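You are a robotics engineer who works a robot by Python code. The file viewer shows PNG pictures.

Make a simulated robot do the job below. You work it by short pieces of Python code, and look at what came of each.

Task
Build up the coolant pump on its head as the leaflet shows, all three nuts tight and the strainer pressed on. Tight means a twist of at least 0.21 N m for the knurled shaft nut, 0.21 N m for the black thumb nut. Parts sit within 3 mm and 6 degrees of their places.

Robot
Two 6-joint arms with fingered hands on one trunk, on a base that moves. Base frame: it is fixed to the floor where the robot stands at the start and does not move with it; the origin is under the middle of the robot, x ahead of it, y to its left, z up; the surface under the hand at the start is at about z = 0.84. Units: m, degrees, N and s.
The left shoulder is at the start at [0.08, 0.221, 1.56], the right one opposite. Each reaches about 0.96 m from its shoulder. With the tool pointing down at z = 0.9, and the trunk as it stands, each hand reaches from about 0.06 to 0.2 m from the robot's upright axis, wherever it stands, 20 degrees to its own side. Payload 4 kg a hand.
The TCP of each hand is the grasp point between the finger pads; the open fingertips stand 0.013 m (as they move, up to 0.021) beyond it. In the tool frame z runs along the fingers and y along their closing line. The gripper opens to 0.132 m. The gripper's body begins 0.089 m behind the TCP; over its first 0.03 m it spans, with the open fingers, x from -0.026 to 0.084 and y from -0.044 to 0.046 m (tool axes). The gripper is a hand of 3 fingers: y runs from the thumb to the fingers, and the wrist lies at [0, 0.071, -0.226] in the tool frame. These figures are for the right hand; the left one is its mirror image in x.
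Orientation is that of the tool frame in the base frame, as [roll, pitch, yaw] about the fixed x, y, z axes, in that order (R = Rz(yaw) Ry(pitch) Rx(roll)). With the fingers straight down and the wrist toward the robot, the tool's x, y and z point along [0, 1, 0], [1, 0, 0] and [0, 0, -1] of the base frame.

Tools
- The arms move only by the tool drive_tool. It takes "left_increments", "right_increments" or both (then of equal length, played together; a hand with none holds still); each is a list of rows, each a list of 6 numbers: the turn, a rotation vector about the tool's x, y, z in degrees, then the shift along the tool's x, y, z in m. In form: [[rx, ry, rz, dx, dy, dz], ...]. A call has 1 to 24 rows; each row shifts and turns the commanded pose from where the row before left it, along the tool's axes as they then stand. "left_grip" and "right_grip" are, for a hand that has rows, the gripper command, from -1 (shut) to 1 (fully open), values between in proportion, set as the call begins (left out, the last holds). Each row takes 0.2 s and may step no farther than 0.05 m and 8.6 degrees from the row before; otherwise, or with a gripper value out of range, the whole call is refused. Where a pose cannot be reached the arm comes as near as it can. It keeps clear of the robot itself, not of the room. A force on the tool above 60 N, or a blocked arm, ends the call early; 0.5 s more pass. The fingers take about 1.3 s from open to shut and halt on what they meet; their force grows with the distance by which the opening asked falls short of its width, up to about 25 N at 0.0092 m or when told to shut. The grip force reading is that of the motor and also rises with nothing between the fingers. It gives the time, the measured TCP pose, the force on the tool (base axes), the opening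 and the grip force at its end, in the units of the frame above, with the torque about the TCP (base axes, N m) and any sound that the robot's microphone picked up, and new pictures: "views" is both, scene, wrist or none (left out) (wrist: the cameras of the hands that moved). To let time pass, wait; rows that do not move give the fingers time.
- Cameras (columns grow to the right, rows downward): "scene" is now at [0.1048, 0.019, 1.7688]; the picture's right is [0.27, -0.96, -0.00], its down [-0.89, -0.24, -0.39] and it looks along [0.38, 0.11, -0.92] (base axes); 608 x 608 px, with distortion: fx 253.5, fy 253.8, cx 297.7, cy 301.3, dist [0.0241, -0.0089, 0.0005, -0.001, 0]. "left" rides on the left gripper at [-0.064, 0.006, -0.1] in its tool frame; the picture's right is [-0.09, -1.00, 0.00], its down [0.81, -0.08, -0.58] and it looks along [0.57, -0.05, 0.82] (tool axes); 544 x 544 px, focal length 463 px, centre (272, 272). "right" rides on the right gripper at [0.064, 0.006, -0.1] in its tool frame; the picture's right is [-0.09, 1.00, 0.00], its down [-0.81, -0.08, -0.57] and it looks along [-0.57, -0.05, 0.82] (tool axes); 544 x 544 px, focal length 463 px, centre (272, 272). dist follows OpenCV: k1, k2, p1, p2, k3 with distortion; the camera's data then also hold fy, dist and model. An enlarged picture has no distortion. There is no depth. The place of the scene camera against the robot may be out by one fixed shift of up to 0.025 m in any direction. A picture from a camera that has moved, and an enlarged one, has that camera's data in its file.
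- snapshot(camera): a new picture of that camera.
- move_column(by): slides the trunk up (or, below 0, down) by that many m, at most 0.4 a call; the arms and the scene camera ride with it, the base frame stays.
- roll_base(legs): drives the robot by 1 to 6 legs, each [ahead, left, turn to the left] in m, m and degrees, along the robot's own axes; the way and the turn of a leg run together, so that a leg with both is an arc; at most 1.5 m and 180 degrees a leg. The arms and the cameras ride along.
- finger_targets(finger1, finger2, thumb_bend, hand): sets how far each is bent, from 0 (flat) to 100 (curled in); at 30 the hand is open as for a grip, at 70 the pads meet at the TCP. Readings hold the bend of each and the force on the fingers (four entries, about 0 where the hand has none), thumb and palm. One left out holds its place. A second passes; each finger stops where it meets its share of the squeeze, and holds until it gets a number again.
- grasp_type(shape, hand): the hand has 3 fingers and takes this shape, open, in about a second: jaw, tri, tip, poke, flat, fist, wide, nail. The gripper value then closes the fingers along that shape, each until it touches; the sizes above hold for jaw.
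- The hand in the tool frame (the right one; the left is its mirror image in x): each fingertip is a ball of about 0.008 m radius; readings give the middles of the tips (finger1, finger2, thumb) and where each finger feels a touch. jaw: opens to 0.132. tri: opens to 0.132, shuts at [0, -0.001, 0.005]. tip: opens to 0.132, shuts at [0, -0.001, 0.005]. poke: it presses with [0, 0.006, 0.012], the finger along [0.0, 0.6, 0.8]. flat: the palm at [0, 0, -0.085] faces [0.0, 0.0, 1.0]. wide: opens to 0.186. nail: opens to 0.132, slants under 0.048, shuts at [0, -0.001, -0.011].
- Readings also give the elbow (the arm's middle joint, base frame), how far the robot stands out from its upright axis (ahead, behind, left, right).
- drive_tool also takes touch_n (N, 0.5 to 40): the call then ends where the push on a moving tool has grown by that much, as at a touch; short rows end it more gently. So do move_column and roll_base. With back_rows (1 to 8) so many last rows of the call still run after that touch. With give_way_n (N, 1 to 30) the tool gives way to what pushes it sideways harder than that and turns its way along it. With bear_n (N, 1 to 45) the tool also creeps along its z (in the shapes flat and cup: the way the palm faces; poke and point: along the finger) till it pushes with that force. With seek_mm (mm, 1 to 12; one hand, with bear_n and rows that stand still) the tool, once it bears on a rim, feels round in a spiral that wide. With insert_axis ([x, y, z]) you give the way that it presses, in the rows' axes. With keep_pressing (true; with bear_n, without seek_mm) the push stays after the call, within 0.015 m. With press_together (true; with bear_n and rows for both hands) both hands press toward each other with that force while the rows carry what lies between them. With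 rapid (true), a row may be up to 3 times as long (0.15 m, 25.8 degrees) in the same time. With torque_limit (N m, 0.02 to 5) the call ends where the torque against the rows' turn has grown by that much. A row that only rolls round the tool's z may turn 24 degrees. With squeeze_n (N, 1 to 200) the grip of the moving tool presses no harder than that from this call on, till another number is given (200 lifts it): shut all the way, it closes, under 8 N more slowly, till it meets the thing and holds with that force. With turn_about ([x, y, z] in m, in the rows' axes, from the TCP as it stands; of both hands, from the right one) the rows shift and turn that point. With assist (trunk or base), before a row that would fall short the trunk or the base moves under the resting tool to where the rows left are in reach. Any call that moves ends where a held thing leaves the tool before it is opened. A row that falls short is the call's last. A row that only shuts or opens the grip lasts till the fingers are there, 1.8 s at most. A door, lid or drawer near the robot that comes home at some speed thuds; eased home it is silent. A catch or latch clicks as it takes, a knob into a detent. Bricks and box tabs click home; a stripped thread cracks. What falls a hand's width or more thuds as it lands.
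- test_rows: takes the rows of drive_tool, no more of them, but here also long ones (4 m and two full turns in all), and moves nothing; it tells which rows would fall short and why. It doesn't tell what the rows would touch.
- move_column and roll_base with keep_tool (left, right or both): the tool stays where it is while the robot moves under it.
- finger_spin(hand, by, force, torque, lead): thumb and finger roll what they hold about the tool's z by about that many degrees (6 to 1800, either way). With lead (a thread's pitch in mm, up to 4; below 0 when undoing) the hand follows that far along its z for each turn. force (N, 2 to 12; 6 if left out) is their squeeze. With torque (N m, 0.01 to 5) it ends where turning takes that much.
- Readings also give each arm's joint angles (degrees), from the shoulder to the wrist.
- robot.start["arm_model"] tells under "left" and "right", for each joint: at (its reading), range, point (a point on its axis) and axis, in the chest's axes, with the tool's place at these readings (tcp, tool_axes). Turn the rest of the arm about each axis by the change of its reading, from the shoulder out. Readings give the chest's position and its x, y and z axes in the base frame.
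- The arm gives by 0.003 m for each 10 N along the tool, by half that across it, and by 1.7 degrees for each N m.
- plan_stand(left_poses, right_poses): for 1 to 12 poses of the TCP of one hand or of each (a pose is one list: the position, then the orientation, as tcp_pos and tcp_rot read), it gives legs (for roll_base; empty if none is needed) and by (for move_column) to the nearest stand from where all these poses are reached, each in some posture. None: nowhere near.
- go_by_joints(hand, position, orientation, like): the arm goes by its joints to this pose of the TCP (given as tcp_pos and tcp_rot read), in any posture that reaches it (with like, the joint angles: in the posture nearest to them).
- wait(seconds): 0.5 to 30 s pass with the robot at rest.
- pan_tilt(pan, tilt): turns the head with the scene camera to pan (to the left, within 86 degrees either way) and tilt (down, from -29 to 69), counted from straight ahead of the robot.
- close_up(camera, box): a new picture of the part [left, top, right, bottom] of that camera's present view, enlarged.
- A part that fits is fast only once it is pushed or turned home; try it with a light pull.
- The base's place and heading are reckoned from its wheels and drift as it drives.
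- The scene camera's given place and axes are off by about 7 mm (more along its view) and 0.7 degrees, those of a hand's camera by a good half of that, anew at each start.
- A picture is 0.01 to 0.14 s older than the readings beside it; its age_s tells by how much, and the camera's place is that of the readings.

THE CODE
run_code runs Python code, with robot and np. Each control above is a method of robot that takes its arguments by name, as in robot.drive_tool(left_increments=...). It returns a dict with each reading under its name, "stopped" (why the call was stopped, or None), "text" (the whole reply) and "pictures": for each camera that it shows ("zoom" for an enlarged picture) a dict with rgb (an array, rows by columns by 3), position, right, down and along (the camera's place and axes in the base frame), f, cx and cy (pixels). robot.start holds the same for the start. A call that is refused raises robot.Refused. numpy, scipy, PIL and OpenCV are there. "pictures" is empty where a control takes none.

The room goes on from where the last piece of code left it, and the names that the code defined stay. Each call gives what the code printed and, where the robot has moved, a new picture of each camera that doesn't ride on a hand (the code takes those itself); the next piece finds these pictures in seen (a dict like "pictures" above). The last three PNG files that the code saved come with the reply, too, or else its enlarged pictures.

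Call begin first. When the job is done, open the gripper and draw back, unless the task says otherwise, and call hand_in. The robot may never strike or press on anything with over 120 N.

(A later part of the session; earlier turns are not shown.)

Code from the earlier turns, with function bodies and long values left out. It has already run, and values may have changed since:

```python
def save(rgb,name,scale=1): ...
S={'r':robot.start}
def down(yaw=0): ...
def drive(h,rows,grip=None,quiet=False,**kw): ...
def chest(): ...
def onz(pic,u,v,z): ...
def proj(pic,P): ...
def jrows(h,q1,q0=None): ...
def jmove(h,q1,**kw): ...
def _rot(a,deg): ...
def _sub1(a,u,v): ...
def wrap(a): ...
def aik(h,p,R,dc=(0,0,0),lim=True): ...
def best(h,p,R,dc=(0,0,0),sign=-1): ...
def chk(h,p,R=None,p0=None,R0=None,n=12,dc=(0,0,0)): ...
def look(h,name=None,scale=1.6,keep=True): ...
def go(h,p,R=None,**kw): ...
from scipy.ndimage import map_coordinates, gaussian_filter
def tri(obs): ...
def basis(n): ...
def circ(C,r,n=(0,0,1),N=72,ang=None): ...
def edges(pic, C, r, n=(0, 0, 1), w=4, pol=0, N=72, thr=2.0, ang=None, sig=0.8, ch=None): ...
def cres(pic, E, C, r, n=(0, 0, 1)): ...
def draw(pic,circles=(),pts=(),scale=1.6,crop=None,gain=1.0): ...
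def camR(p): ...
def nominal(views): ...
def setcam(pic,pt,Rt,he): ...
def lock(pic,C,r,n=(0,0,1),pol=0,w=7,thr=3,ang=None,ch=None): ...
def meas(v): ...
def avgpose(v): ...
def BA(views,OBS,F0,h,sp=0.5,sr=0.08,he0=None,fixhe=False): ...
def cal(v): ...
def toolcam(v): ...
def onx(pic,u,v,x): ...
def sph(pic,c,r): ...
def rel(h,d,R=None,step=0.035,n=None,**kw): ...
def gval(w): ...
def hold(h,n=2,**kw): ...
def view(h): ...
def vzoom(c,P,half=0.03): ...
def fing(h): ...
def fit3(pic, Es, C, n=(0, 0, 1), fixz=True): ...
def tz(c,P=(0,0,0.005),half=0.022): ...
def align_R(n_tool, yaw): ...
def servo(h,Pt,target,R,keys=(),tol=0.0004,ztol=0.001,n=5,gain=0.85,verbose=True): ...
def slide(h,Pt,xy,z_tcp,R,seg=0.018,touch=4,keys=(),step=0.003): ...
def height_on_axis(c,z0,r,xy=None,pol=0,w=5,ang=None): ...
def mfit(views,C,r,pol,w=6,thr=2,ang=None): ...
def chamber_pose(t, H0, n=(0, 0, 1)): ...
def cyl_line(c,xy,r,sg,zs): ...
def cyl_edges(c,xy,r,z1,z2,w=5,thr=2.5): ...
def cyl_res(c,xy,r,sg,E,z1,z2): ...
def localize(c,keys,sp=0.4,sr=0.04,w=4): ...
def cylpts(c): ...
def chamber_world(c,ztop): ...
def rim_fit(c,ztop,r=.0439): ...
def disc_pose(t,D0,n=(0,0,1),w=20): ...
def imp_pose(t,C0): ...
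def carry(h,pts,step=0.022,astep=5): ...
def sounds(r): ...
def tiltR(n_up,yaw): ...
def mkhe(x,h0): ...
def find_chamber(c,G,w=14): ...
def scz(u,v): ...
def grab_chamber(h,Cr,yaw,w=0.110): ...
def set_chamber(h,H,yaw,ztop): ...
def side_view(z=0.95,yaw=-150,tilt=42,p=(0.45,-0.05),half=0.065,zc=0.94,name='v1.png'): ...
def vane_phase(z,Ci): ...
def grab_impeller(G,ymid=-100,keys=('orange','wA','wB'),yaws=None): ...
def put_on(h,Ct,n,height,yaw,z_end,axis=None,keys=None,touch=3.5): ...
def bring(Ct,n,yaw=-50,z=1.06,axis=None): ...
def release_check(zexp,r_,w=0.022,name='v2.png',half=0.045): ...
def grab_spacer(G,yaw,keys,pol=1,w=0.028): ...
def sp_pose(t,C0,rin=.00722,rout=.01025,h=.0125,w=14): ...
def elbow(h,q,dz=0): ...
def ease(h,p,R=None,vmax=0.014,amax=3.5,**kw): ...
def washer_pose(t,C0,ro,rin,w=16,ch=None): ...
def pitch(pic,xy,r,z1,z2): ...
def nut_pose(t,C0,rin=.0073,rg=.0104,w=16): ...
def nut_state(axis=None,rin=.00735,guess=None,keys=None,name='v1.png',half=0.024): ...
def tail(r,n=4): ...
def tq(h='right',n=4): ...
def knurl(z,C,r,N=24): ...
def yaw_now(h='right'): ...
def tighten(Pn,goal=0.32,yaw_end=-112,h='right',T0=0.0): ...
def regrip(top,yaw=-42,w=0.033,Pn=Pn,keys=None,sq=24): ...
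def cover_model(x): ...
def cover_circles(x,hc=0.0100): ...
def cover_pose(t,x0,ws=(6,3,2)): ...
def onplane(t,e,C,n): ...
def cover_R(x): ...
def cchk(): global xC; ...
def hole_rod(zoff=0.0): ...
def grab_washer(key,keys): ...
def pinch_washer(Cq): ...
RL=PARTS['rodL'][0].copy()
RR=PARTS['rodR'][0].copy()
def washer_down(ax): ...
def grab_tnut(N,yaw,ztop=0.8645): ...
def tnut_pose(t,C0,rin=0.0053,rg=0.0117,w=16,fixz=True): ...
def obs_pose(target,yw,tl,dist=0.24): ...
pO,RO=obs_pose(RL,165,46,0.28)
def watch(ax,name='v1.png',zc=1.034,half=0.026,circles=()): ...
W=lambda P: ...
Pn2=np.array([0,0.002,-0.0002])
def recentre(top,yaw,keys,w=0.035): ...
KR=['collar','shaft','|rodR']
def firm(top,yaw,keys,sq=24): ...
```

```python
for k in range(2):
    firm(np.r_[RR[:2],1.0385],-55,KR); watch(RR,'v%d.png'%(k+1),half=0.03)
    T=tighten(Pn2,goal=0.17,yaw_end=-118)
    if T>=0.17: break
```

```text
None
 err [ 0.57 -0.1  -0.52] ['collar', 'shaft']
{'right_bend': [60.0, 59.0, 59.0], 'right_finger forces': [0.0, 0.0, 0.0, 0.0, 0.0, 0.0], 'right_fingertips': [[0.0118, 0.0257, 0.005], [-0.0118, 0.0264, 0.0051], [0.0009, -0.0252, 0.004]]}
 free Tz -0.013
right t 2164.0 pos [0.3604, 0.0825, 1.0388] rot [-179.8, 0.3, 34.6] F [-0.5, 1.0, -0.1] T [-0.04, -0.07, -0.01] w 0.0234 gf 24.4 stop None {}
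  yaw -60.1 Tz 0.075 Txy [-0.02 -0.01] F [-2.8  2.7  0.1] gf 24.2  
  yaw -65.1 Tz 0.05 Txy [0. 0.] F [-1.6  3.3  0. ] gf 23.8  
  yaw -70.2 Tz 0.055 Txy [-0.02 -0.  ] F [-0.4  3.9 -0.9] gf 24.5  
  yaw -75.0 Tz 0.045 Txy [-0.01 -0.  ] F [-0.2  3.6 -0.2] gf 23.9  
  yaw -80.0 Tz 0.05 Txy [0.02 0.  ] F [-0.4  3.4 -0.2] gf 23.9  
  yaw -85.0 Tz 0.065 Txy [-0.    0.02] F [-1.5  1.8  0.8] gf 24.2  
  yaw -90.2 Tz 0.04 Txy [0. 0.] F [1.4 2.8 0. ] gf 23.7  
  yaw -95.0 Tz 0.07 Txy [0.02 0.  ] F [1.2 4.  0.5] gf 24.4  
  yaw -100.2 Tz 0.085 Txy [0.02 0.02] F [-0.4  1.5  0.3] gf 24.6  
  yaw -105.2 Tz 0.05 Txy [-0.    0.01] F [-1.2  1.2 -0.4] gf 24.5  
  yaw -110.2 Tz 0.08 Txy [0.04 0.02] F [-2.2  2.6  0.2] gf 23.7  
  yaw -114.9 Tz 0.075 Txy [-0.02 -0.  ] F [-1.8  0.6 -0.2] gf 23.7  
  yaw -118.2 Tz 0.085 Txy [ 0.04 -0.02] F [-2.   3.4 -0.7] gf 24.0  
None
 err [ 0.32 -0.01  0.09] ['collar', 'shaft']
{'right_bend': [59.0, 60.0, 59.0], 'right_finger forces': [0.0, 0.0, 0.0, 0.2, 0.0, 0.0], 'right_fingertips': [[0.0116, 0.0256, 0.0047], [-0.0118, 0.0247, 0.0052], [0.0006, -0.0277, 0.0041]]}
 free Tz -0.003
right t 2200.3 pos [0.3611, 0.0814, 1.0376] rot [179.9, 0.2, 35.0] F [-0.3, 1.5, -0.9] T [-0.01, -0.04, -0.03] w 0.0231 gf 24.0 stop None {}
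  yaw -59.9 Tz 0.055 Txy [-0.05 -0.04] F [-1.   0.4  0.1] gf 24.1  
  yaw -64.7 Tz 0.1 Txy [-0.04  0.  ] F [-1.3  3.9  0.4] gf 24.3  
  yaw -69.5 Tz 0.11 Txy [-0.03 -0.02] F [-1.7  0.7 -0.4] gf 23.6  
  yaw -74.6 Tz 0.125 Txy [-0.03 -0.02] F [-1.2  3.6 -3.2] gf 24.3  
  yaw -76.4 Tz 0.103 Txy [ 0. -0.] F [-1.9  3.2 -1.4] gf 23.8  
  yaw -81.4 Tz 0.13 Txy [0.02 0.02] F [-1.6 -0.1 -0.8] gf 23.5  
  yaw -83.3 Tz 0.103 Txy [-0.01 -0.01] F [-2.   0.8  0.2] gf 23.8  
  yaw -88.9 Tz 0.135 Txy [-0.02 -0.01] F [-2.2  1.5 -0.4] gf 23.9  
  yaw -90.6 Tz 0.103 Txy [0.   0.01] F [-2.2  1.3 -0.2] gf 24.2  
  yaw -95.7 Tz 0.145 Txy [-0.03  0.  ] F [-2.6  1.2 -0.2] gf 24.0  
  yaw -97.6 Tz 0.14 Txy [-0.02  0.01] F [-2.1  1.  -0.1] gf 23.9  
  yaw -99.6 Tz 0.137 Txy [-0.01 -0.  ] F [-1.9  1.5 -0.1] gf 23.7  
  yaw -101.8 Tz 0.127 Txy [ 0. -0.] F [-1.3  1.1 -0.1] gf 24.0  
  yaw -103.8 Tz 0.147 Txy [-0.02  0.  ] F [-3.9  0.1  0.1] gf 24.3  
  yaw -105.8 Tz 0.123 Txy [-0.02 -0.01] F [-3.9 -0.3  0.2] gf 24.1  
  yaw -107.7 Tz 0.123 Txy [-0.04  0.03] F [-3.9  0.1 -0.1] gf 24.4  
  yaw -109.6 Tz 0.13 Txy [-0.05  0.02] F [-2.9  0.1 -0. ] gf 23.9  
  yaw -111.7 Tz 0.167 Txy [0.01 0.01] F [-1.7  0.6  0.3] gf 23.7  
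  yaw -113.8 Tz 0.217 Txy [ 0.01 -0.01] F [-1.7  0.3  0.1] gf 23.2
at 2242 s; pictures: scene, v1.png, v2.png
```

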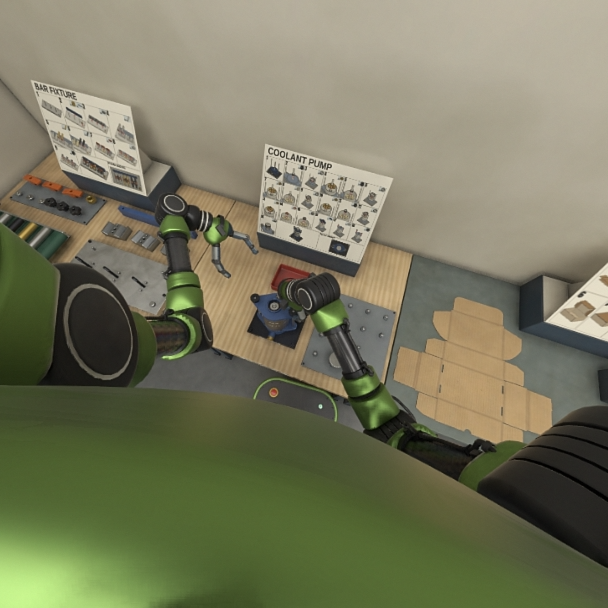

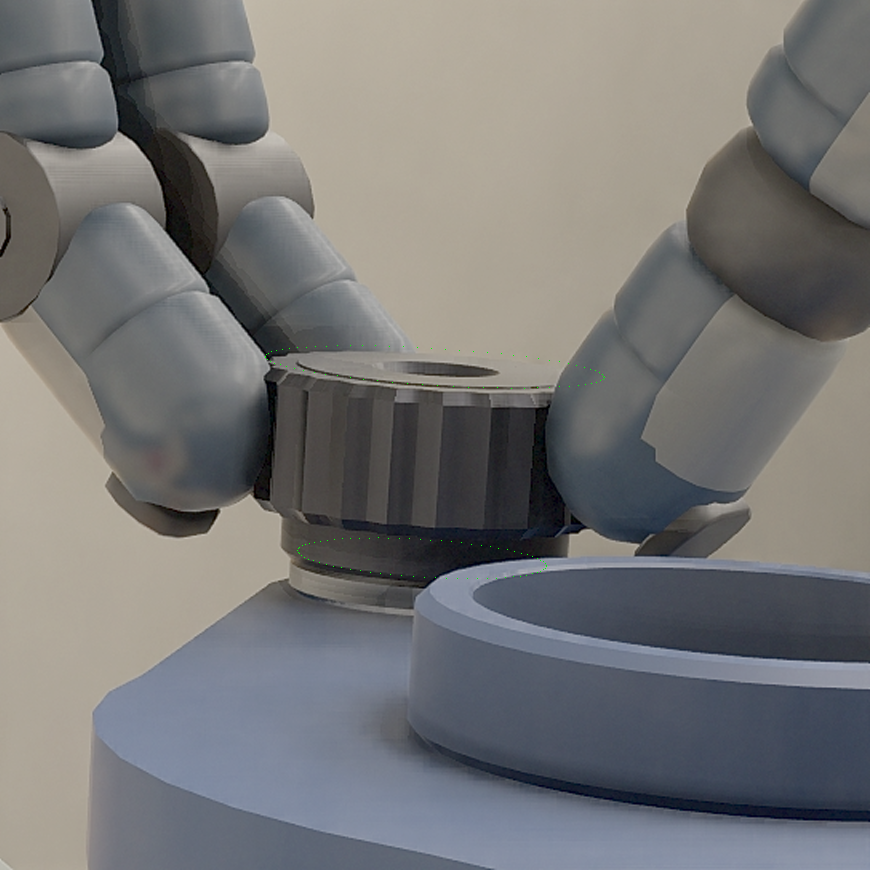

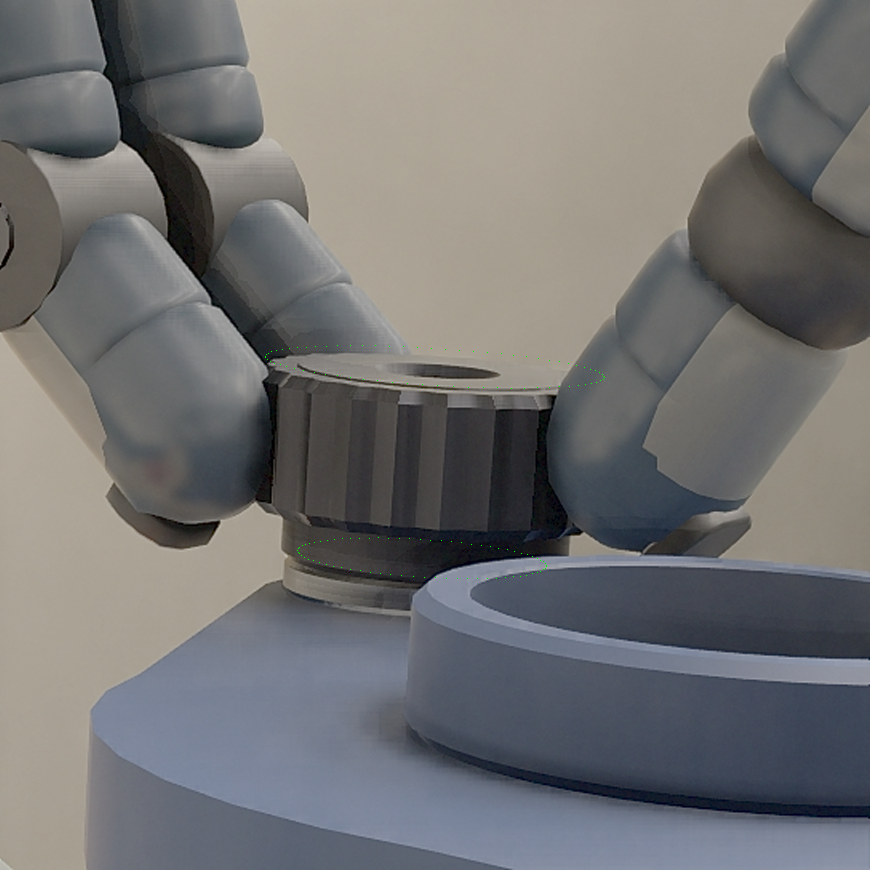

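```python
hold('right',2,grip=gval(0.035),quiet=True); rel('right',[0,0,0.035],step=0.006,quiet=True)
go('left',pO,RO,quiet=True)
go('right',np.r_[RL[:2],1.074]-down(-45)@Pn2,down(-45),quiet=True)
KL=['|rodL']
c=servo('right',Pn2,np.r_[RL[:2],1.060],down(-45),KL,tol=0.0008,n=2)
r=rel('right',[0,0,-0.0225],step=0.003,touch_n=3)
cl=localize(view('left'),['|rodL'])
firm(np.r_[RL[:2],1.039],-45,KL); watch(RL,'v1.png')
T=tighten(Pn2,goal=0.22,yaw_end=-108)
```

```text
err mm [ -2.06  -3.32 -13.29] ang 0.2 ['|rodL'] [-0.58  0.73 -0.  ]
 err mm [ 1.17  1.6  -1.51] ang 0.21 ['|rodL'] [-0.28  0.4  -0.  ]
 err mm [-0.97  0.15 -0.17] ang 0.26 ['|rodL'] [-0.33  0.47 -0.  ]
right t 2254.7 pos [0.3718, 0.2077, 1.0388] rot [-179.8, 0.1, 45.0] F [1.1, 0.4, 0.6] T [0.01, -0.01, 0.01] w 0.0358 gf 0.0 stop None {}
None
 err [-0.3  -0.36  0.17] ['|rodL']
{'right_bend': [59.0, 60.0, 59.0], 'right_finger forces': [0.0, 0.0, 0.0, 0.0, 0.0, 0.1], 'right_fingertips': [[0.0119, 0.0248, 0.0054], [-0.0117, 0.0249, 0.0052], [0.0002, -0.0259, 0.0042]]}
 free Tz 0.01
right t 2263.0 pos [0.3718, 0.2103, 1.0382] rot [179.9, -0.2, 45.2] F [-0.5, 1.0, -0.1] T [-0.03, 0.01, -0.03] w 0.0233 gf 24.1 stop None {}
  yaw -50.0 Tz 0.045 Txy [-0.02 -0.01] F [-2.   0.8 -2.3] gf 24.0  
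  yaw -55.1 Tz 0.035 Txy [-0.02 -0.02] F [-1.8  1.1 -3.2] gf 23.9  
  yaw -60.0 Tz 0.06 Txy [-0.04 -0.02] F [-1.8 -2.8 -2. ] gf 23.9  
  yaw -65.1 Tz 0.075 Txy [-0.06  0.  ] F [-0.8 -2.2 -0.6] gf 24.1  
  yaw -69.9 Tz 0.065 Txy [-0.03 -0.03] F [-1.1 -0.5  0. ] gf 23.9  
  yaw -75.1 Tz 0.065 Txy [-0.02  0.02] F [-2.2 -2.8 -0.6] gf 24.1  
  yaw -79.9 Tz 0.065 Txy [-0.04  0.01] F [-1.  -2.2  0.6] gf 24.0  
  yaw -85.2 Tz 0.07 Txy [-0.04  0.  ] F [-2.7 -3.3  0.1] gf 23.9  
  yaw -90.0 Tz 0.07 Txy [-0.01  0.01] F [-1.1 -1.8 -2.9] gf 24.0  
  yaw -95.0 Tz 0.065 Txy [-0.03 -0.01] F [-2.  -1.5 -3.9] gf 23.8  
  yaw -100.1 Tz 0.03 Txy [-0.04  0.  ] F [-4.2 -1.2 -3.8] gf 24.1  
  yaw -104.8 Tz 0.04 Txy [-0.01  0.  ] F [-3.3 -3.3  0. ] gf 24.1  
  yaw -108.1 Tz 0.055 Txy [-0.01  0.  ] F [-1.8 -2.  -0. ] gf 23.9
at 2288 s; pictures: scene, v1.png
```

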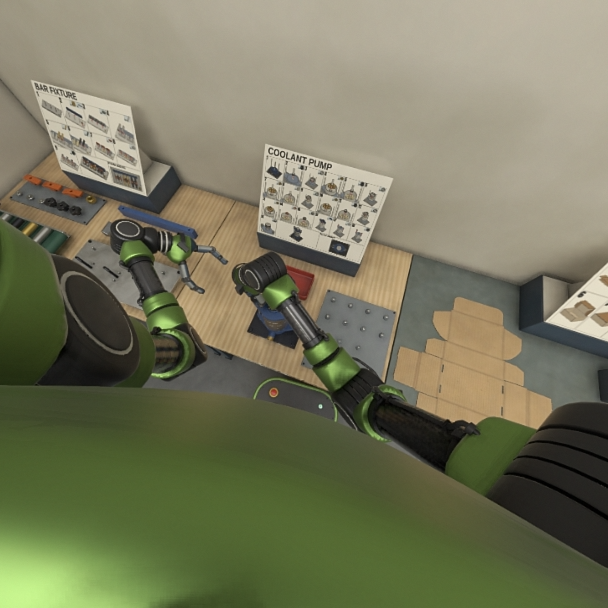

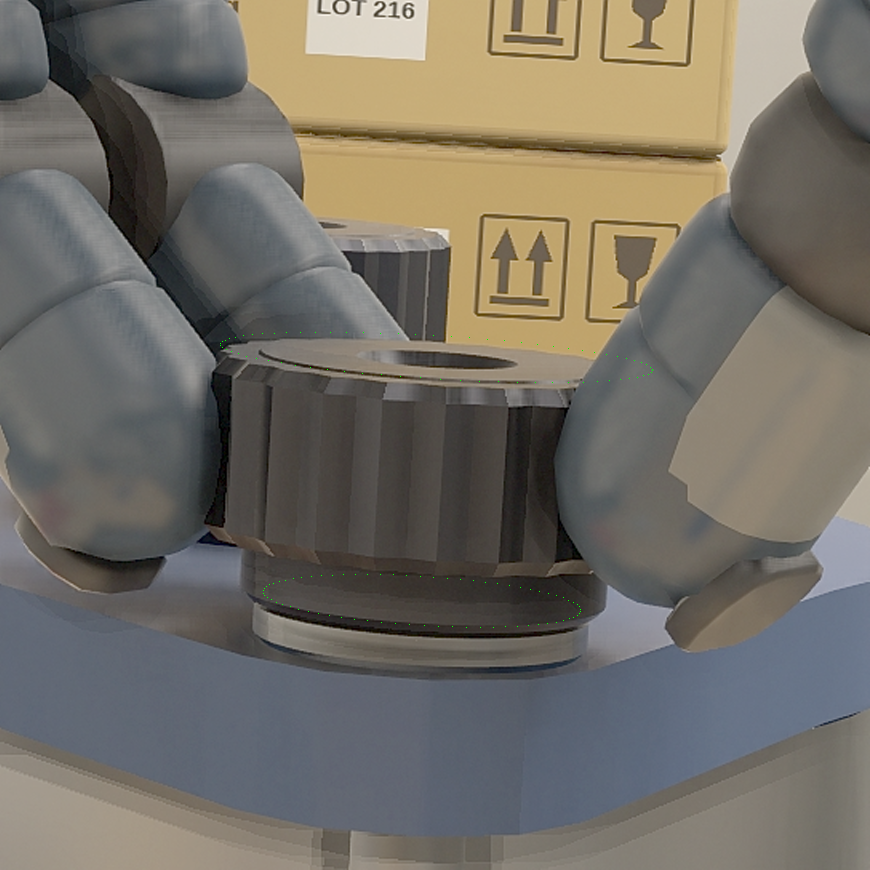

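```python
for k in range(2):
    firm(np.r_[RL[:2],1.0387],-45,KL); watch(RL,'v%d.png'%(k+1))
    T=tighten(Pn2,goal=0.22,yaw_end=-108)
    if T>=0.22: break
```

```text
None
 err [0.27 0.15 0.54] ['|rodL']
{'right_bend': [59.0, 59.0, 60.0], 'right_finger forces': [0.0, 0.0, 0.0, 0.0, 0.0, 0.1], 'right_fingertips': [[0.0125, 0.0259, 0.0045], [-0.0122, 0.0249, 0.0063], [0.0, -0.0254, 0.0042]]}
 free Tz 0.02
right t 2298.8 pos [0.3704, 0.2087, 1.0378] rot [-180.0, 0.2, 44.9] F [-2.2, 0.8, 1.0] T [-0.03, 0.0, -0.03] w 0.0218 gf 24.0 stop None {}
  yaw -50.0 Tz 0.025 Txy [-0.04 -0.02] F [-1.8  1.   0.1] gf 23.9  
  yaw -55.3 Tz 0.035 Txy [-0.04 -0.04] F [-2.6  0.6 -0. ] gf 24.4  
  yaw -60.0 Tz 0.07 Txy [-0.02  0.01] F [-1.2 -3.1 -0.1] gf 24.1  
  yaw -64.9 Tz 0.07 Txy [-0.05  0.04] F [-3.1 -0.9  0.6] gf 24.0  
  yaw -70.0 Tz 0.07 Txy [-0.02 -0.01] F [-1.5  0.8 -0.4] gf 23.9  
  yaw -75.0 Tz 0.07 Txy [-0.  0.] F [-1.4  1.3 -0.6] gf 23.7  
  yaw -80.0 Tz 0.085 Txy [0. 0.] F [-1.4  1.8  0. ] gf 24.4  
  yaw -84.9 Tz 0.08 Txy [-0.01  0.02] F [-1.2  0.8 -0.5] gf 23.8  
  yaw -89.8 Tz 0.075 Txy [0.02 0.02] F [-1.3  0.  -0. ] gf 24.3  
  yaw -95.1 Tz 0.095 Txy [0.06 0.  ] F [-1.2  0.4 -0.4] gf 24.2  
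  yaw -100.0 Tz 0.08 Txy [ 0.03 -0.03] F [-1.5  1.2 -0.3] gf 23.9  
  yaw -105.0 Tz 0.05 Txy [ 0.03 -0.  ] F [-1.6  0.6 -1. ] gf 23.9  
  yaw -108.0 Tz 0.095 Txy [0.   0.02] F [-2.2  1.2 -0.2] gf 24.2  
None
 err [-0.25  0.21 -0.38] ['|rodL']
{'right_bend': [60.0, 60.0, 60.0], 'right_finger forces': [0.1, 0.1, 0.0, 0.0, 0.0, 0.0], 'right_fingertips': [[0.0118, 0.0246, 0.0052], [-0.012, 0.0253, 0.0053], [0.0001, -0.0271, 0.0049]]}
 free Tz -0.003
right t 2333.5 pos [0.3718, 0.2096, 1.0377] rot [180.0, 0.2, 44.9] F [-1.3, 2.0, 0.9] T [-0.02, -0.04, -0.01] w 0.0226 gf 24.0 stop None {}
  yaw -49.9 Tz 0.065 Txy [-0.04 -0.04] F [ 1.5  2.  -0. ] gf 24.0  
  yaw -54.9 Tz 0.115 Txy [-0.01 -0.04] F [1.2 2.  0.2] gf 24.1  
  yaw -56.7 Tz 0.09 Txy [-0.03 -0.03] F [-1.6  0.7  0. ] gf 24.2  
  yaw -61.7 Tz 0.125 Txy [-0.04 -0.05] F [-1.6  0.6  0.1] gf 24.1  
  yaw -64.0 Tz 0.097 Txy [ 0.   -0.01] F [-1.7  0.8 -0.2] gf 23.8  
  yaw -68.9 Tz 0.085 Txy [-0.    0.02] F [-1.2 -0.2  0. ] gf 23.5  
  yaw -73.7 Tz 0.11 Txy [0.03 0.02] F [-1.2  0.7  0. ] gf 24.1  
  yaw -78.7 Tz 0.115 Txy [0.03 0.  ] F [ 1.4  1.6 -0.4] gf 24.3  
  yaw -80.7 Tz 0.12 Txy [0.02 0.  ] F [ 2.7  2.1 -2.2] gf 23.7  
  yaw -82.8 Tz 0.143 Txy [0.03 0.01] F [1.7 2.7 0.2] gf 24.2  
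  yaw -84.8 Tz 0.117 Txy [ 0.03 -0.01] F [ 2.4  2.3 -0.1] gf 24.6  
  yaw -86.8 Tz 0.13 Txy [ 0.05 -0.  ] F [ 2.3  2.2 -0. ] gf 24.0  
  yaw -88.8 Tz 0.12 Txy [0.04 0.  ] F [-0.7  0.7 -0.2] gf 23.6  
  yaw -90.9 Tz 0.13 Txy [ 0.02 -0.01] F [-3.3  0.  -1.3] gf 23.7  
  yaw -93.0 Tz 0.14 Txy [ 0.02 -0.02] F [-2.4  0.9 -2.7] gf 24.2  
  yaw -94.8 Tz 0.12 Txy [ 0.03 -0.01] F [-1.9  1.2 -1. ] gf 23.9  
  yaw -96.8 Tz 0.133 Txy [0.04 0.01] F [-2.3  0.9 -3.1] gf 23.6  
  yaw -98.8 Tz 0.137 Txy [ 0.04 -0.01] F [-2.2  0.9 -2.7] gf 24.7  
  yaw -100.7 Tz 0.17 Txy [ 0.05 -0.01] F [-2.7  1.9 -0.8] gf 24.3  
  yaw -102.8 Tz 0.177 Txy [ 0.03 -0.02] F [-1.8  2.7 -0.5] gf 24.1  
  yaw -104.7 Tz 0.153 Txy [0.02 0.  ] F [-1.8  0.2 -0.2] gf 24.0  
  yaw -106.7 Tz 0.167 Txy [0.03 0.  ] F [-1.6 -0.  -0.3] gf 24.2  
  yaw -108.2 Tz 0.173 Txy [ 0.05 -0.02] F [-1.8  2.9  0.3] gf 24.4
at 2385 s; pictures: scene, v1.png, v2.png
```

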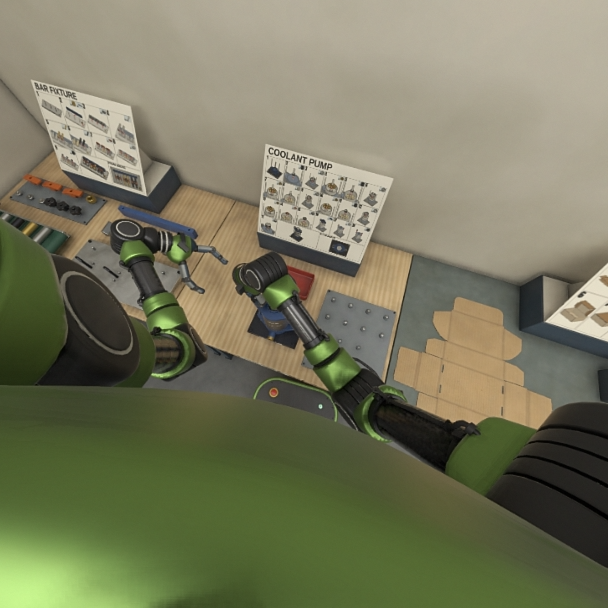

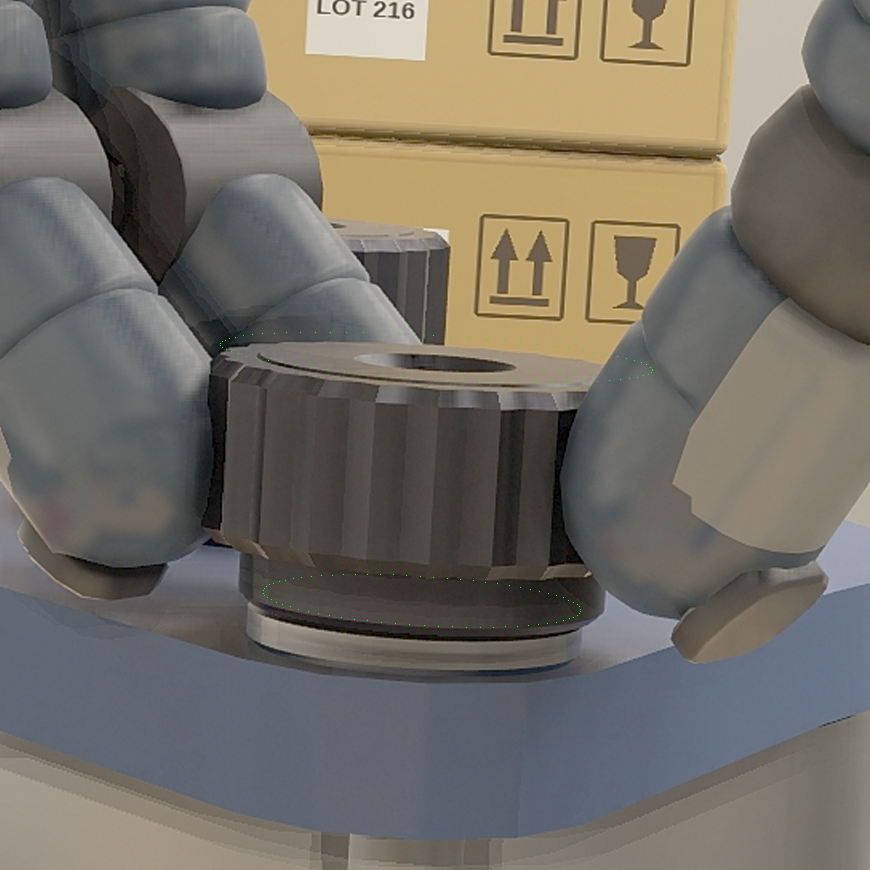

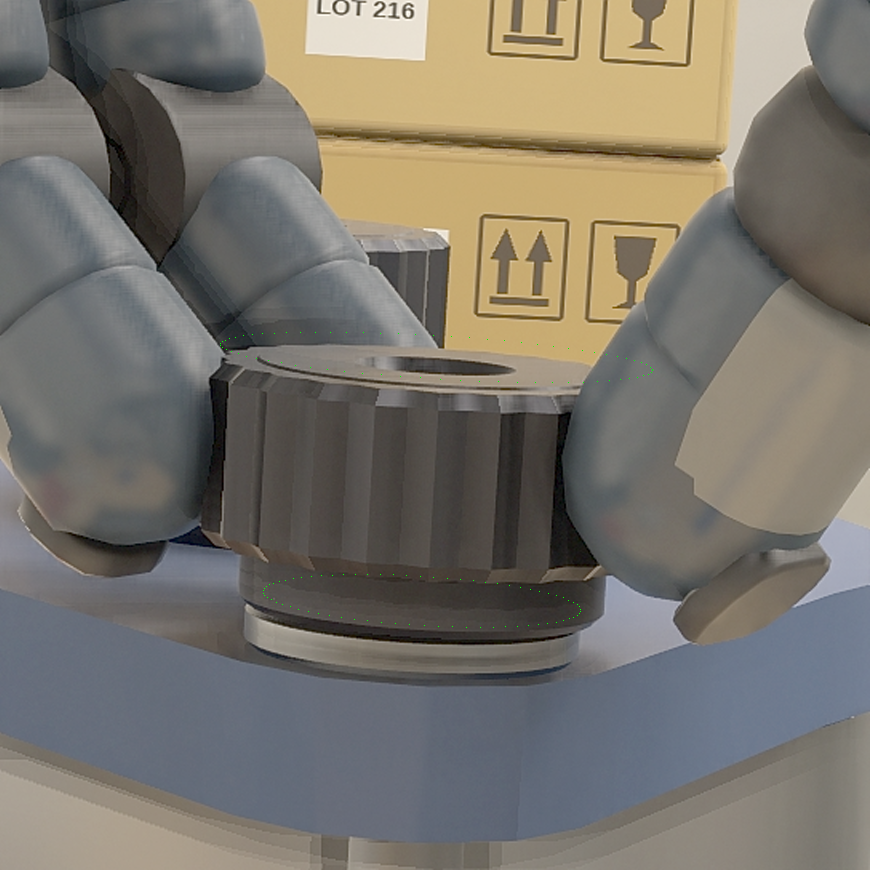

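```python
firm(np.r_[RL[:2],1.0383],-45,KL); watch(RL,'v1.png')
T=tighten(Pn2,goal=0.31,yaw_end=-108)
print(tq('right',5)); fing('right')
```

```text
None
 err [ 0.03 -0.21  0.38] ['|rodL']
{'right_bend': [60.0, 60.0, 59.0], 'right_finger forces': [0.0, 0.0, 0.0, 0.0, 0.0, 0.1], 'right_fingertips': [[0.0122, 0.0256, 0.005], [-0.0118, 0.0249, 0.005], [-0.0005, -0.0274, 0.0043]]}
 free Tz 0.023
right t 2395.6 pos [0.3726, 0.2094, 1.0363] rot [179.9, 0.0, 44.9] F [-0.7, 0.3, 0.5] T [-0.06, -0.05, -0.01] w 0.0222 gf 24.2 stop None {}
  yaw -49.7 Tz 0.165 Txy [-0.06 -0.03] F [-1.5  1.  -0.1] gf 23.9  
  yaw -51.5 Tz 0.16 Txy [-0.05 -0.04] F [-1.6  0.5  0.1] gf 24.9  
  yaw -53.6 Tz 0.16 Txy [-0.06 -0.01] F [-1.8  0.5 -0.3] gf 23.4  
  yaw -55.6 Tz 0.19 Txy [-0.04 -0.02] F [-1.2 -0.   0. ] gf 24.0  
  yaw -57.7 Tz 0.213 Txy [ 0.   -0.02] F [-1.9  0.4 -0.2] gf 24.4  
  yaw -59.6 Tz 0.203 Txy [0.01 0.  ] F [-2.1  0.1 -0.2] gf 23.6  
  yaw -61.4 Tz 0.203 Txy [0.02 0.  ] F [-2.8 -0.1  0.2] gf 24.1  
  yaw -63.5 Tz 0.203 Txy [0.01 0.01] F [-1.6  0.7  0.3] gf 24.4  
  yaw -65.8 Tz 0.2 Txy [ 0.01 -0.01] F [-1.5  0.8 -0.2] gf 24.3  
  yaw -67.5 Tz 0.23 Txy [ 0. -0.] F [-0.7  0.9 -0.4] gf 23.9  
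  yaw -68.4 Tz 0.207 Txy [ 0.03 -0.01] F [-1.8  0.3  0.3] gf 24.2  
  yaw -70.7 Tz 0.22 Txy [-0.03 -0.02] F [-1.9  0.4 -0.1] gf 23.8  
  yaw -72.7 Tz 0.21 Txy [0.01 0.  ] F [-1.7  0.7  0. ] gf 23.4  
  yaw -74.8 Tz 0.22 Txy [-0.    0.01] F [-0.3 -3.  -0.3] gf 24.1  
  yaw -76.0 Tz 0.243 Txy [-0.01  0.  ] F [-1.7 -0.4  0.3] gf 24.2  
  yaw -77.3 Tz 0.243 Txy [-0.01  0.05] F [-4.1 -0.5 -0.4] gf 24.2  
  yaw -78.5 Tz 0.243 Txy [0.03 0.03] F [-3.6 -0.  -0.5] gf 24.4  
  yaw -79.5 Tz 0.24 Txy [-0.01  0.02] F [-2.   0.3  0.2] gf 23.5  
  yaw -80.7 Tz 0.25 Txy [-0.02  0.01] F [-3.7 -2.4  0.5] gf 24.1  
  yaw -82.0 Tz 0.243 Txy [-0.    0.02] F [-4.3 -0.6  0.1] gf 24.1  
  yaw -83.3 Tz 0.247 Txy [ 0.01 -0.01] F [-2.2  0.6 -0. ] gf 24.4  
  yaw -84.5 Tz 0.253 Txy [ 0.01 -0.01] F [-3.  -0.2 -0.2] gf 23.5  
  yaw -85.6 Tz 0.237 Txy [ 0.02 -0.01] F [-1.6  0.4 -0.3] gf 24.0  
  yaw -86.6 Tz 0.273 Txy [0.02 0.03] F [-2.2  0.2 -3.2] gf 24.0  
  yaw -87.9 Tz 0.26 Txy [-0.02  0.01] F [-2.6  0.3 -0.1] gf 23.9  
  yaw -88.9 Tz 0.27 Txy [-0.01  0.03] F [-3.9 -2.   0.4] gf 23.8  
  yaw -90.0 Tz 0.267 Txy [0.02 0.01] F [-2.5 -0.4  0.2] gf 23.8  
  yaw -91.5 Tz 0.26 Txy [0.01 0.02] F [-4.1 -0.3  0. ] gf 23.9  
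  yaw -92.4 Tz 0.267 Txy [-0.01 -0.01] F [-4.1 -0.9  0.2] gf 24.1  
  yaw -93.9 Tz 0.267 Txy [-0.02  0.  ] F [-2.5 -2.  -2.1] gf 23.9  
  yaw -94.9 Tz 0.303 Txy [0. 0.] F [-2.4 -2.2 -0.6] gf 24.1  
  yaw -96.5 Tz 0.28 Txy [-0.02  0.01] F [-3.4 -2.6 -0.6] gf 24.0  
  yaw -97.5 Tz 0.293 Txy [-0.02  0.01] F [-1.6 -1.6 -2. ] gf 24.3  
  yaw -98.5 Tz 0.28 Txy [-0.04 -0.  ] F [-2.1  0.1 -3.4] gf 23.8  
  yaw -99.8 Tz 0.3 Txy [-0.04  0.01] F [-1.8 -0.3 -0.1] gf 24.4  
  yaw -100.9 Tz 0.21 Txy [-0.01  0.  ] F [-2.6  0.1  0.5] gf 23.7  
  yaw -103.2 Tz 0.123 Txy [-0.04  0.01] F [ 1.3 -0.4 -0.1] gf 24.1  
  yaw -105.1 Tz 0.11 Txy [-0.01  0.  ] F [ 1.8 -2.5 -0.4] gf 23.8  
  yaw -108.1 Tz 0.14 Txy [0.   0.02] F [ 1.2 -2.8  0.3] gf 24.2  
(array([-0.014,  0.022,  0.14 ]), array([ 1.28, -2.62, -0.1 ]), array([0.0102, 0.0133, 0.0155]))
{'right_bend': [66.0, 63.0, 63.0], 'right_finger forces': [10.3, 15.6, 0.1, 0.1, 20.1, 0.0], 'right_fingertips': [[0.0121, 0.015, 0.0041], [-0.011, 0.0202, 0.0055], [-0.0004, -0.0189, 0.0034]], 'right_touch': [[0.0085, 0.0108, 0.0041], [-0.0096, 0.0156, 0.0056], [-0.0005, -0.0131, 0.003]]}
at 2487 s; pictures: scene, v1.png
```

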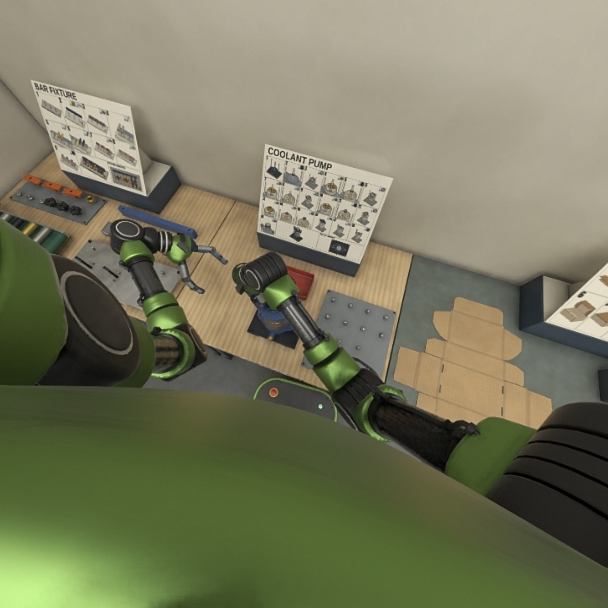

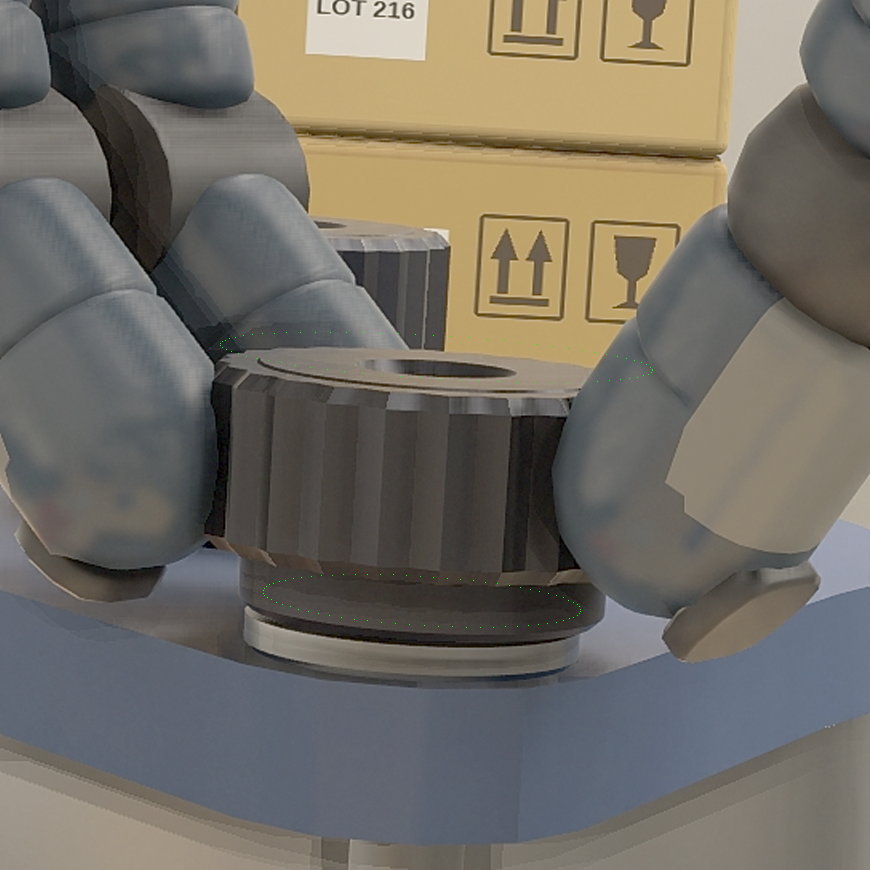

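```python
print(S['r']['text'])
c=localize(view('right'),KL); print(c['used'],c['corr'],c['P'],'rod in tool',c['R'].T@(np.r_[RL[:2],1.038]-c['P']))
t=tz(c,(0,0,0.003),0.028)
zl,im=watch(RL,None)
save(np.hstack([draw(t,[(c['R'].T@(np.r_[RL[:2],1.038]-c['P']),0.0053)],gain=1.6),im]),'v1.png')
```

```text
time_s: 2487.2
left_tcp_pos: [0.4053, 0.3621, 1.0472]
left_tcp_rot: [-179.7, -45.9, -105.4]
left_contact_force: [-0.3, -0.4, 0.4]
left_mean force: [0.22, -0.15, 0.03]
left_wrist_torque: [-0.01, -0.01, 0.01]
left_gripper_width: 0.1029
left_gripper_force: 0.1
left_shape: tip
left_bend: [38.0, 38.0, 38.0]
left_finger forces: [0.0, 0.0, 0.1, 0.0, 0.0, 0.0]
left_fingertips: [[-0.0123, 0.0599, 0.0056], [0.0114, 0.0608, 0.0051], [0.0001, -0.0608, 0.0037]]
left_joint angles: [46.7, 7.9, 0.0, 90.6, 58.9, -104.9, 148.7]
left_elbow: [0.1423, 0.2871, 1.19]
right_tcp_pos: [0.3768, 0.2083, 1.037]
right_tcp_rot: [179.9, -0.3, -18.1]
right_contact_force: [1.6, -2.6, -0.3]
right_mean force: [1.57, -2.8, -0.4]
right_wrist_torque: [-0.02, 0.04, 0.15]
right_gripper_width: 0.0212
right_gripper_force: 23.6
right_shape: tip
right_bend: [66.0, 63.0, 63.0]
right_finger forces: [10.3, 15.6, 0.1, 0.1, 20.1, 0.0]
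right_fingertips: [[0.0121, 0.015, 0.0041], [-0.011, 0.0202, 0.0055], [-0.0004, -0.0189, 0.0034]]
right_touch: [[0.0085, 0.0108, 0.0041], [-0.0096, 0.0156, 0.0056], [-0.0005, -0.0131, 0.003]]
right_joint angles: [-53.2, 11.8, 0.0, 95.4, 12.5, -69.1, 160.8]
right_elbow: [0.1495, -0.1304, 1.2012]
trunk travel left (down, up): [-0.812, 0.028]
robot x, y, heading: [-0.0041, -0.0009, 0.0]
stands out: [0.492, 0.29, 0.603, 0.319]
chest position: [0.0028, 0.002, 1.5577]
chest axes: [[1.0, 0.0, -0.0021], [0.0, 1.0, -0.0012], [0.0021, 0.0012, 1.0]]
head pan, tilt: [15.4, 66.7]
['|rodL'] [0.07 0.17 0.  ] [0.377  0.2088 1.0371] rod in tool [-0.0036  0.0025 -0.0009]
at 2488 s; pictures: scene, v1.png
```

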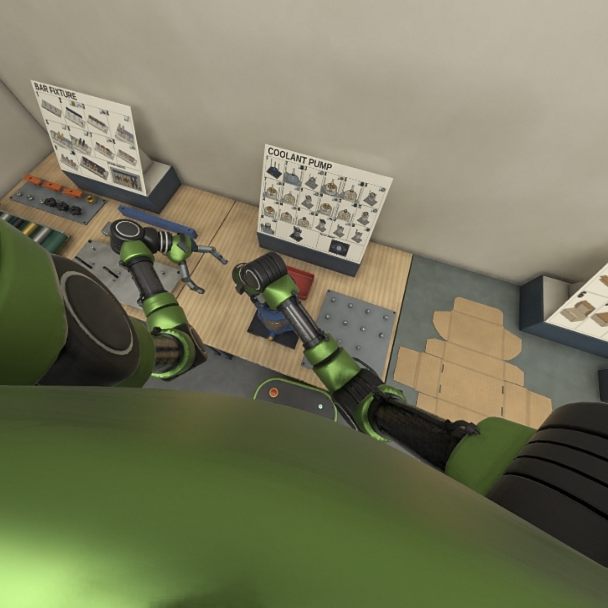

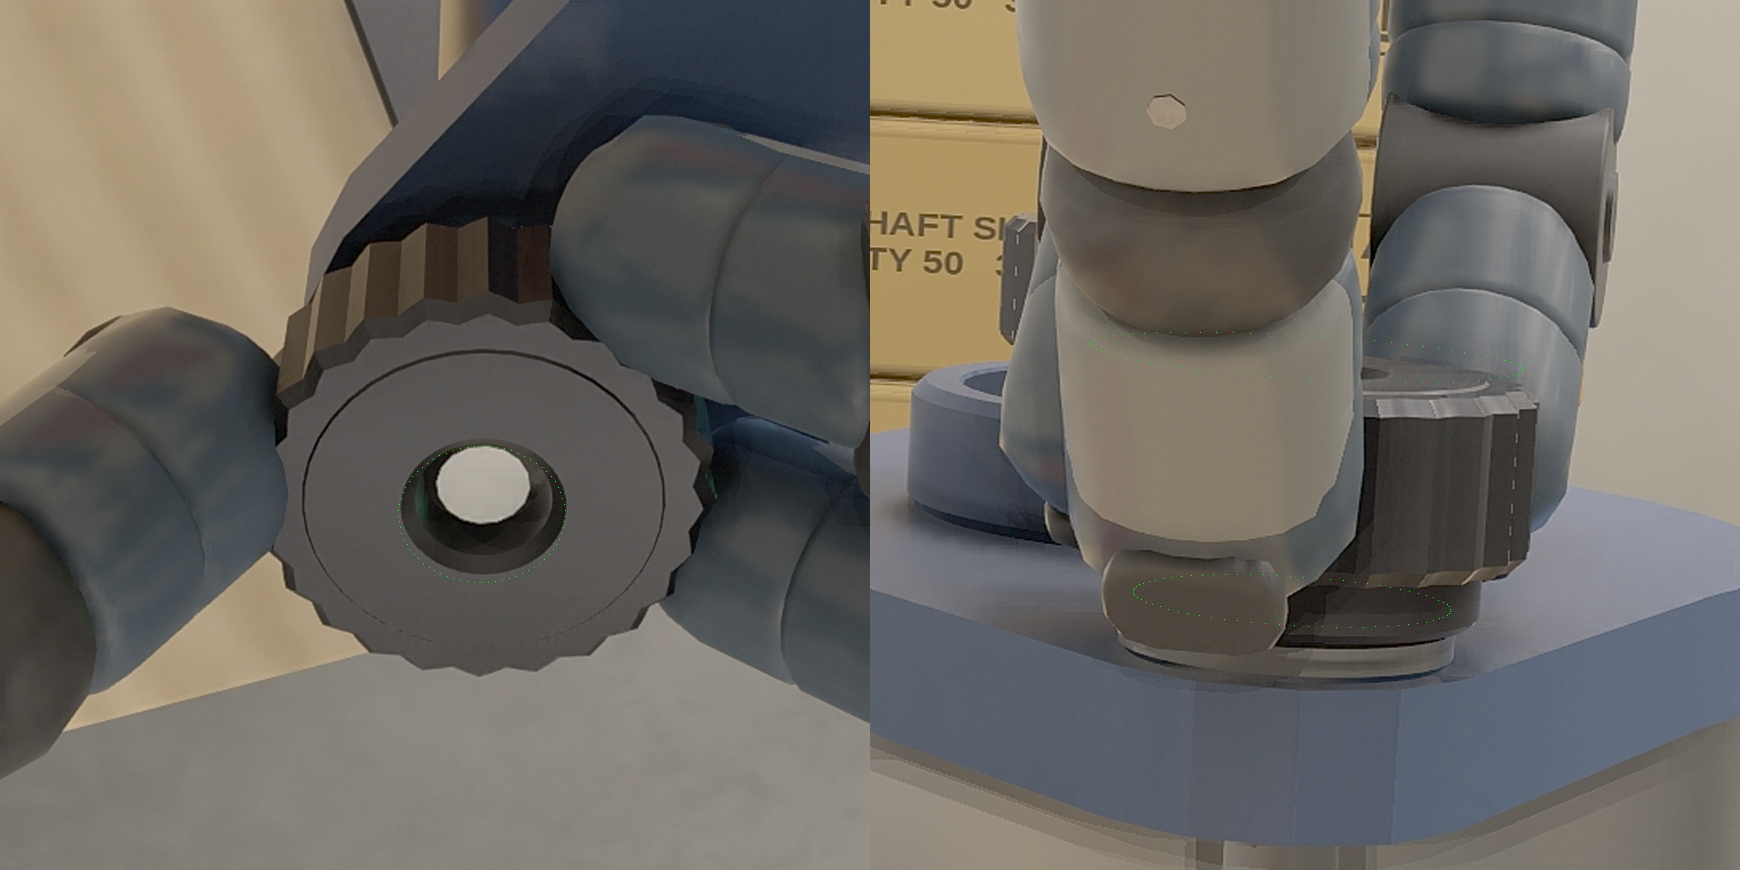

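```python
SND=[]
def upd(r):
    if 'left_tcp_pos' in r: S['r']=r
    s=sounds(r) if 'text' in r else []
    if s: SND.append(s); print('SOUND',s)
    return r
def knurl(C0=None,N=24):
    c=view('right'); t=tz(c,(0,0,0.003),0.026)
    C0=np.array([0,0.002,-0.0006]) if C0 is None else C0
    C,rr,E=lock(t,C0,0.0053,pol=1,w=24,thr=1.2)
    C2,r2,E=lock(t,C,0.0117,pol=1,w=5,thr=1.0)
    if C2 is not None and np.linalg.norm(C2-C)<0.0004: C=C2
    g=gaussian_filter(t['rgb'].astype(float).mean(2),0.8); out=[]
    th=np.radians(np.arange(150,210,0.25)); U=proj(t,C+0.01385*np.c_[np.cos(th),np.sin(th),0*th]); v1=map_coordinates(g,[U[:,1]-.5,U[:,0]-.5],order=1)
    th0=np.radians(np.arange(-45,15,0.25)); U=proj(t,C+0.01385*np.c_[np.cos(th0),np.sin(th0),0*th0]); v0=map_coordinates(g,[U[:,1]-.5,U[:,0]-.5],order=1)
    yw=np.degrees(np.arctan2(c['R'][1,0],c['R'][0,0]))
    ph=np.degrees(np.angle(((v0-v0.mean())*np.exp(1j*N*th0)).sum()))/N
    return (ph-yw)%(360/N),C,c,t     # clockwise-positive tooth angle in the room
firm(np.r_[RL[:2],1.0380],-45,KL,sq=25)
a,Cn_,c,t=knurl(); print('start',round(a,2),Cn_,round(yaw_now('right'),1))
save(draw(t,[(Cn_,0.01385)],gain=1.6),'v1.png')
def steps(n,step=2,goal=0.34,Cn_=None):
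    global a
    Cn_=Pn2 if Cn_ is None else Cn_
    for i in range(n):
        dx=float(np.clip(0.5*Cn_[0],-0.0004,0.0004))
        r=drive('right',[[0,0,step/2,dx/2,0,0]]*2,quiet=True,turn_about=[float(x) for x in Cn_])
        T,F,sd=tq('right',3); a1,Cn_,c,t=knurl(Cn_); d=(a1-a+7.5)%15-7.5; a=a+d
        print('  yaw',round(yaw_now('right'),1),'nut',round(a,2),'Tz',round(T[2],3),'F',F.round(1),'c',(Cn_[:2]*1e3).round(1),S['r']['right_finger forces'],r['stopped'] or '')
        if T[2]>=goal: break
    return T[2],Cn_
T,Cn_=steps(7,2,0.30,Cn_)
```

```text
None
 err [1.52 0.63 0.18] ['|rodL']
{'right_bend': [60.0, 59.0, 59.0], 'right_finger forces': [0.0, 0.0, 0.0, 0.0, 0.1, 0.1], 'right_fingertips': [[0.0113, 0.0248, 0.0049], [-0.0121, 0.0262, 0.0044], [-0.0001, -0.0258, 0.004]]}
 free Tz 0.0
right t 2501.2 pos [0.3704, 0.2094, 1.0384] rot [180.0, -0.2, 45.3] F [-0.5, 0.3, -0.3] T [-0.06, -0.05, 0.11] w 0.0225 gf 24.9 stop None {}
start 9.8 [ 0.0016  0.003  -0.0006] -44.7
  yaw -46.8 nut 10.57 Tz 0.14 F [-3.8 -2.2  0.6] c [1.5 3. ] [13.6, 10.4, 0.0, 0.0, 25.1, 0.0] 
  yaw -48.6 nut 10.89 Tz 0.15 F [-3.8 -2.8  0. ] c [1.3 3. ] [13.5, 10.8, 0.0, 0.0, 25.2, 0.0] 
  yaw -50.5 nut 11.64 Tz 0.153 F [-4.8 -3.1  0.3] c [1.  2.9] [13.3, 11.5, 0.1, 0.0, 24.8, 0.1] 
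  yaw -53.0 nut 10.61 Tz 0.127 F [-2.7 -4.  -0. ] c [0.6 2.9] [13.2, 12.7, 0.0, 0.0, 21.7, 0.1] 
  yaw -54.9 nut 11.1 Tz 0.07 F [-3.  -2.8 -0.2] c [0.  2.5] [12.3, 13.4, 0.0, 0.0, 23.2, 0.0] 
  yaw -56.8 nut 10.78 Tz 0.103 F [-2.9 -4.5  0.2] c [-0.5  2.6] [12.3, 14.0, 0.1, 0.1, 21.8, 0.1] 
  yaw -58.7 nut 9.99 Tz 0.147 F [-1.4 -2.4  0.2] c [-0.5  2.5] [12.8, 13.4, 0.0, 0.0, 22.5, 0.0]
at 2522 s; pictures: scene, v1.png
```

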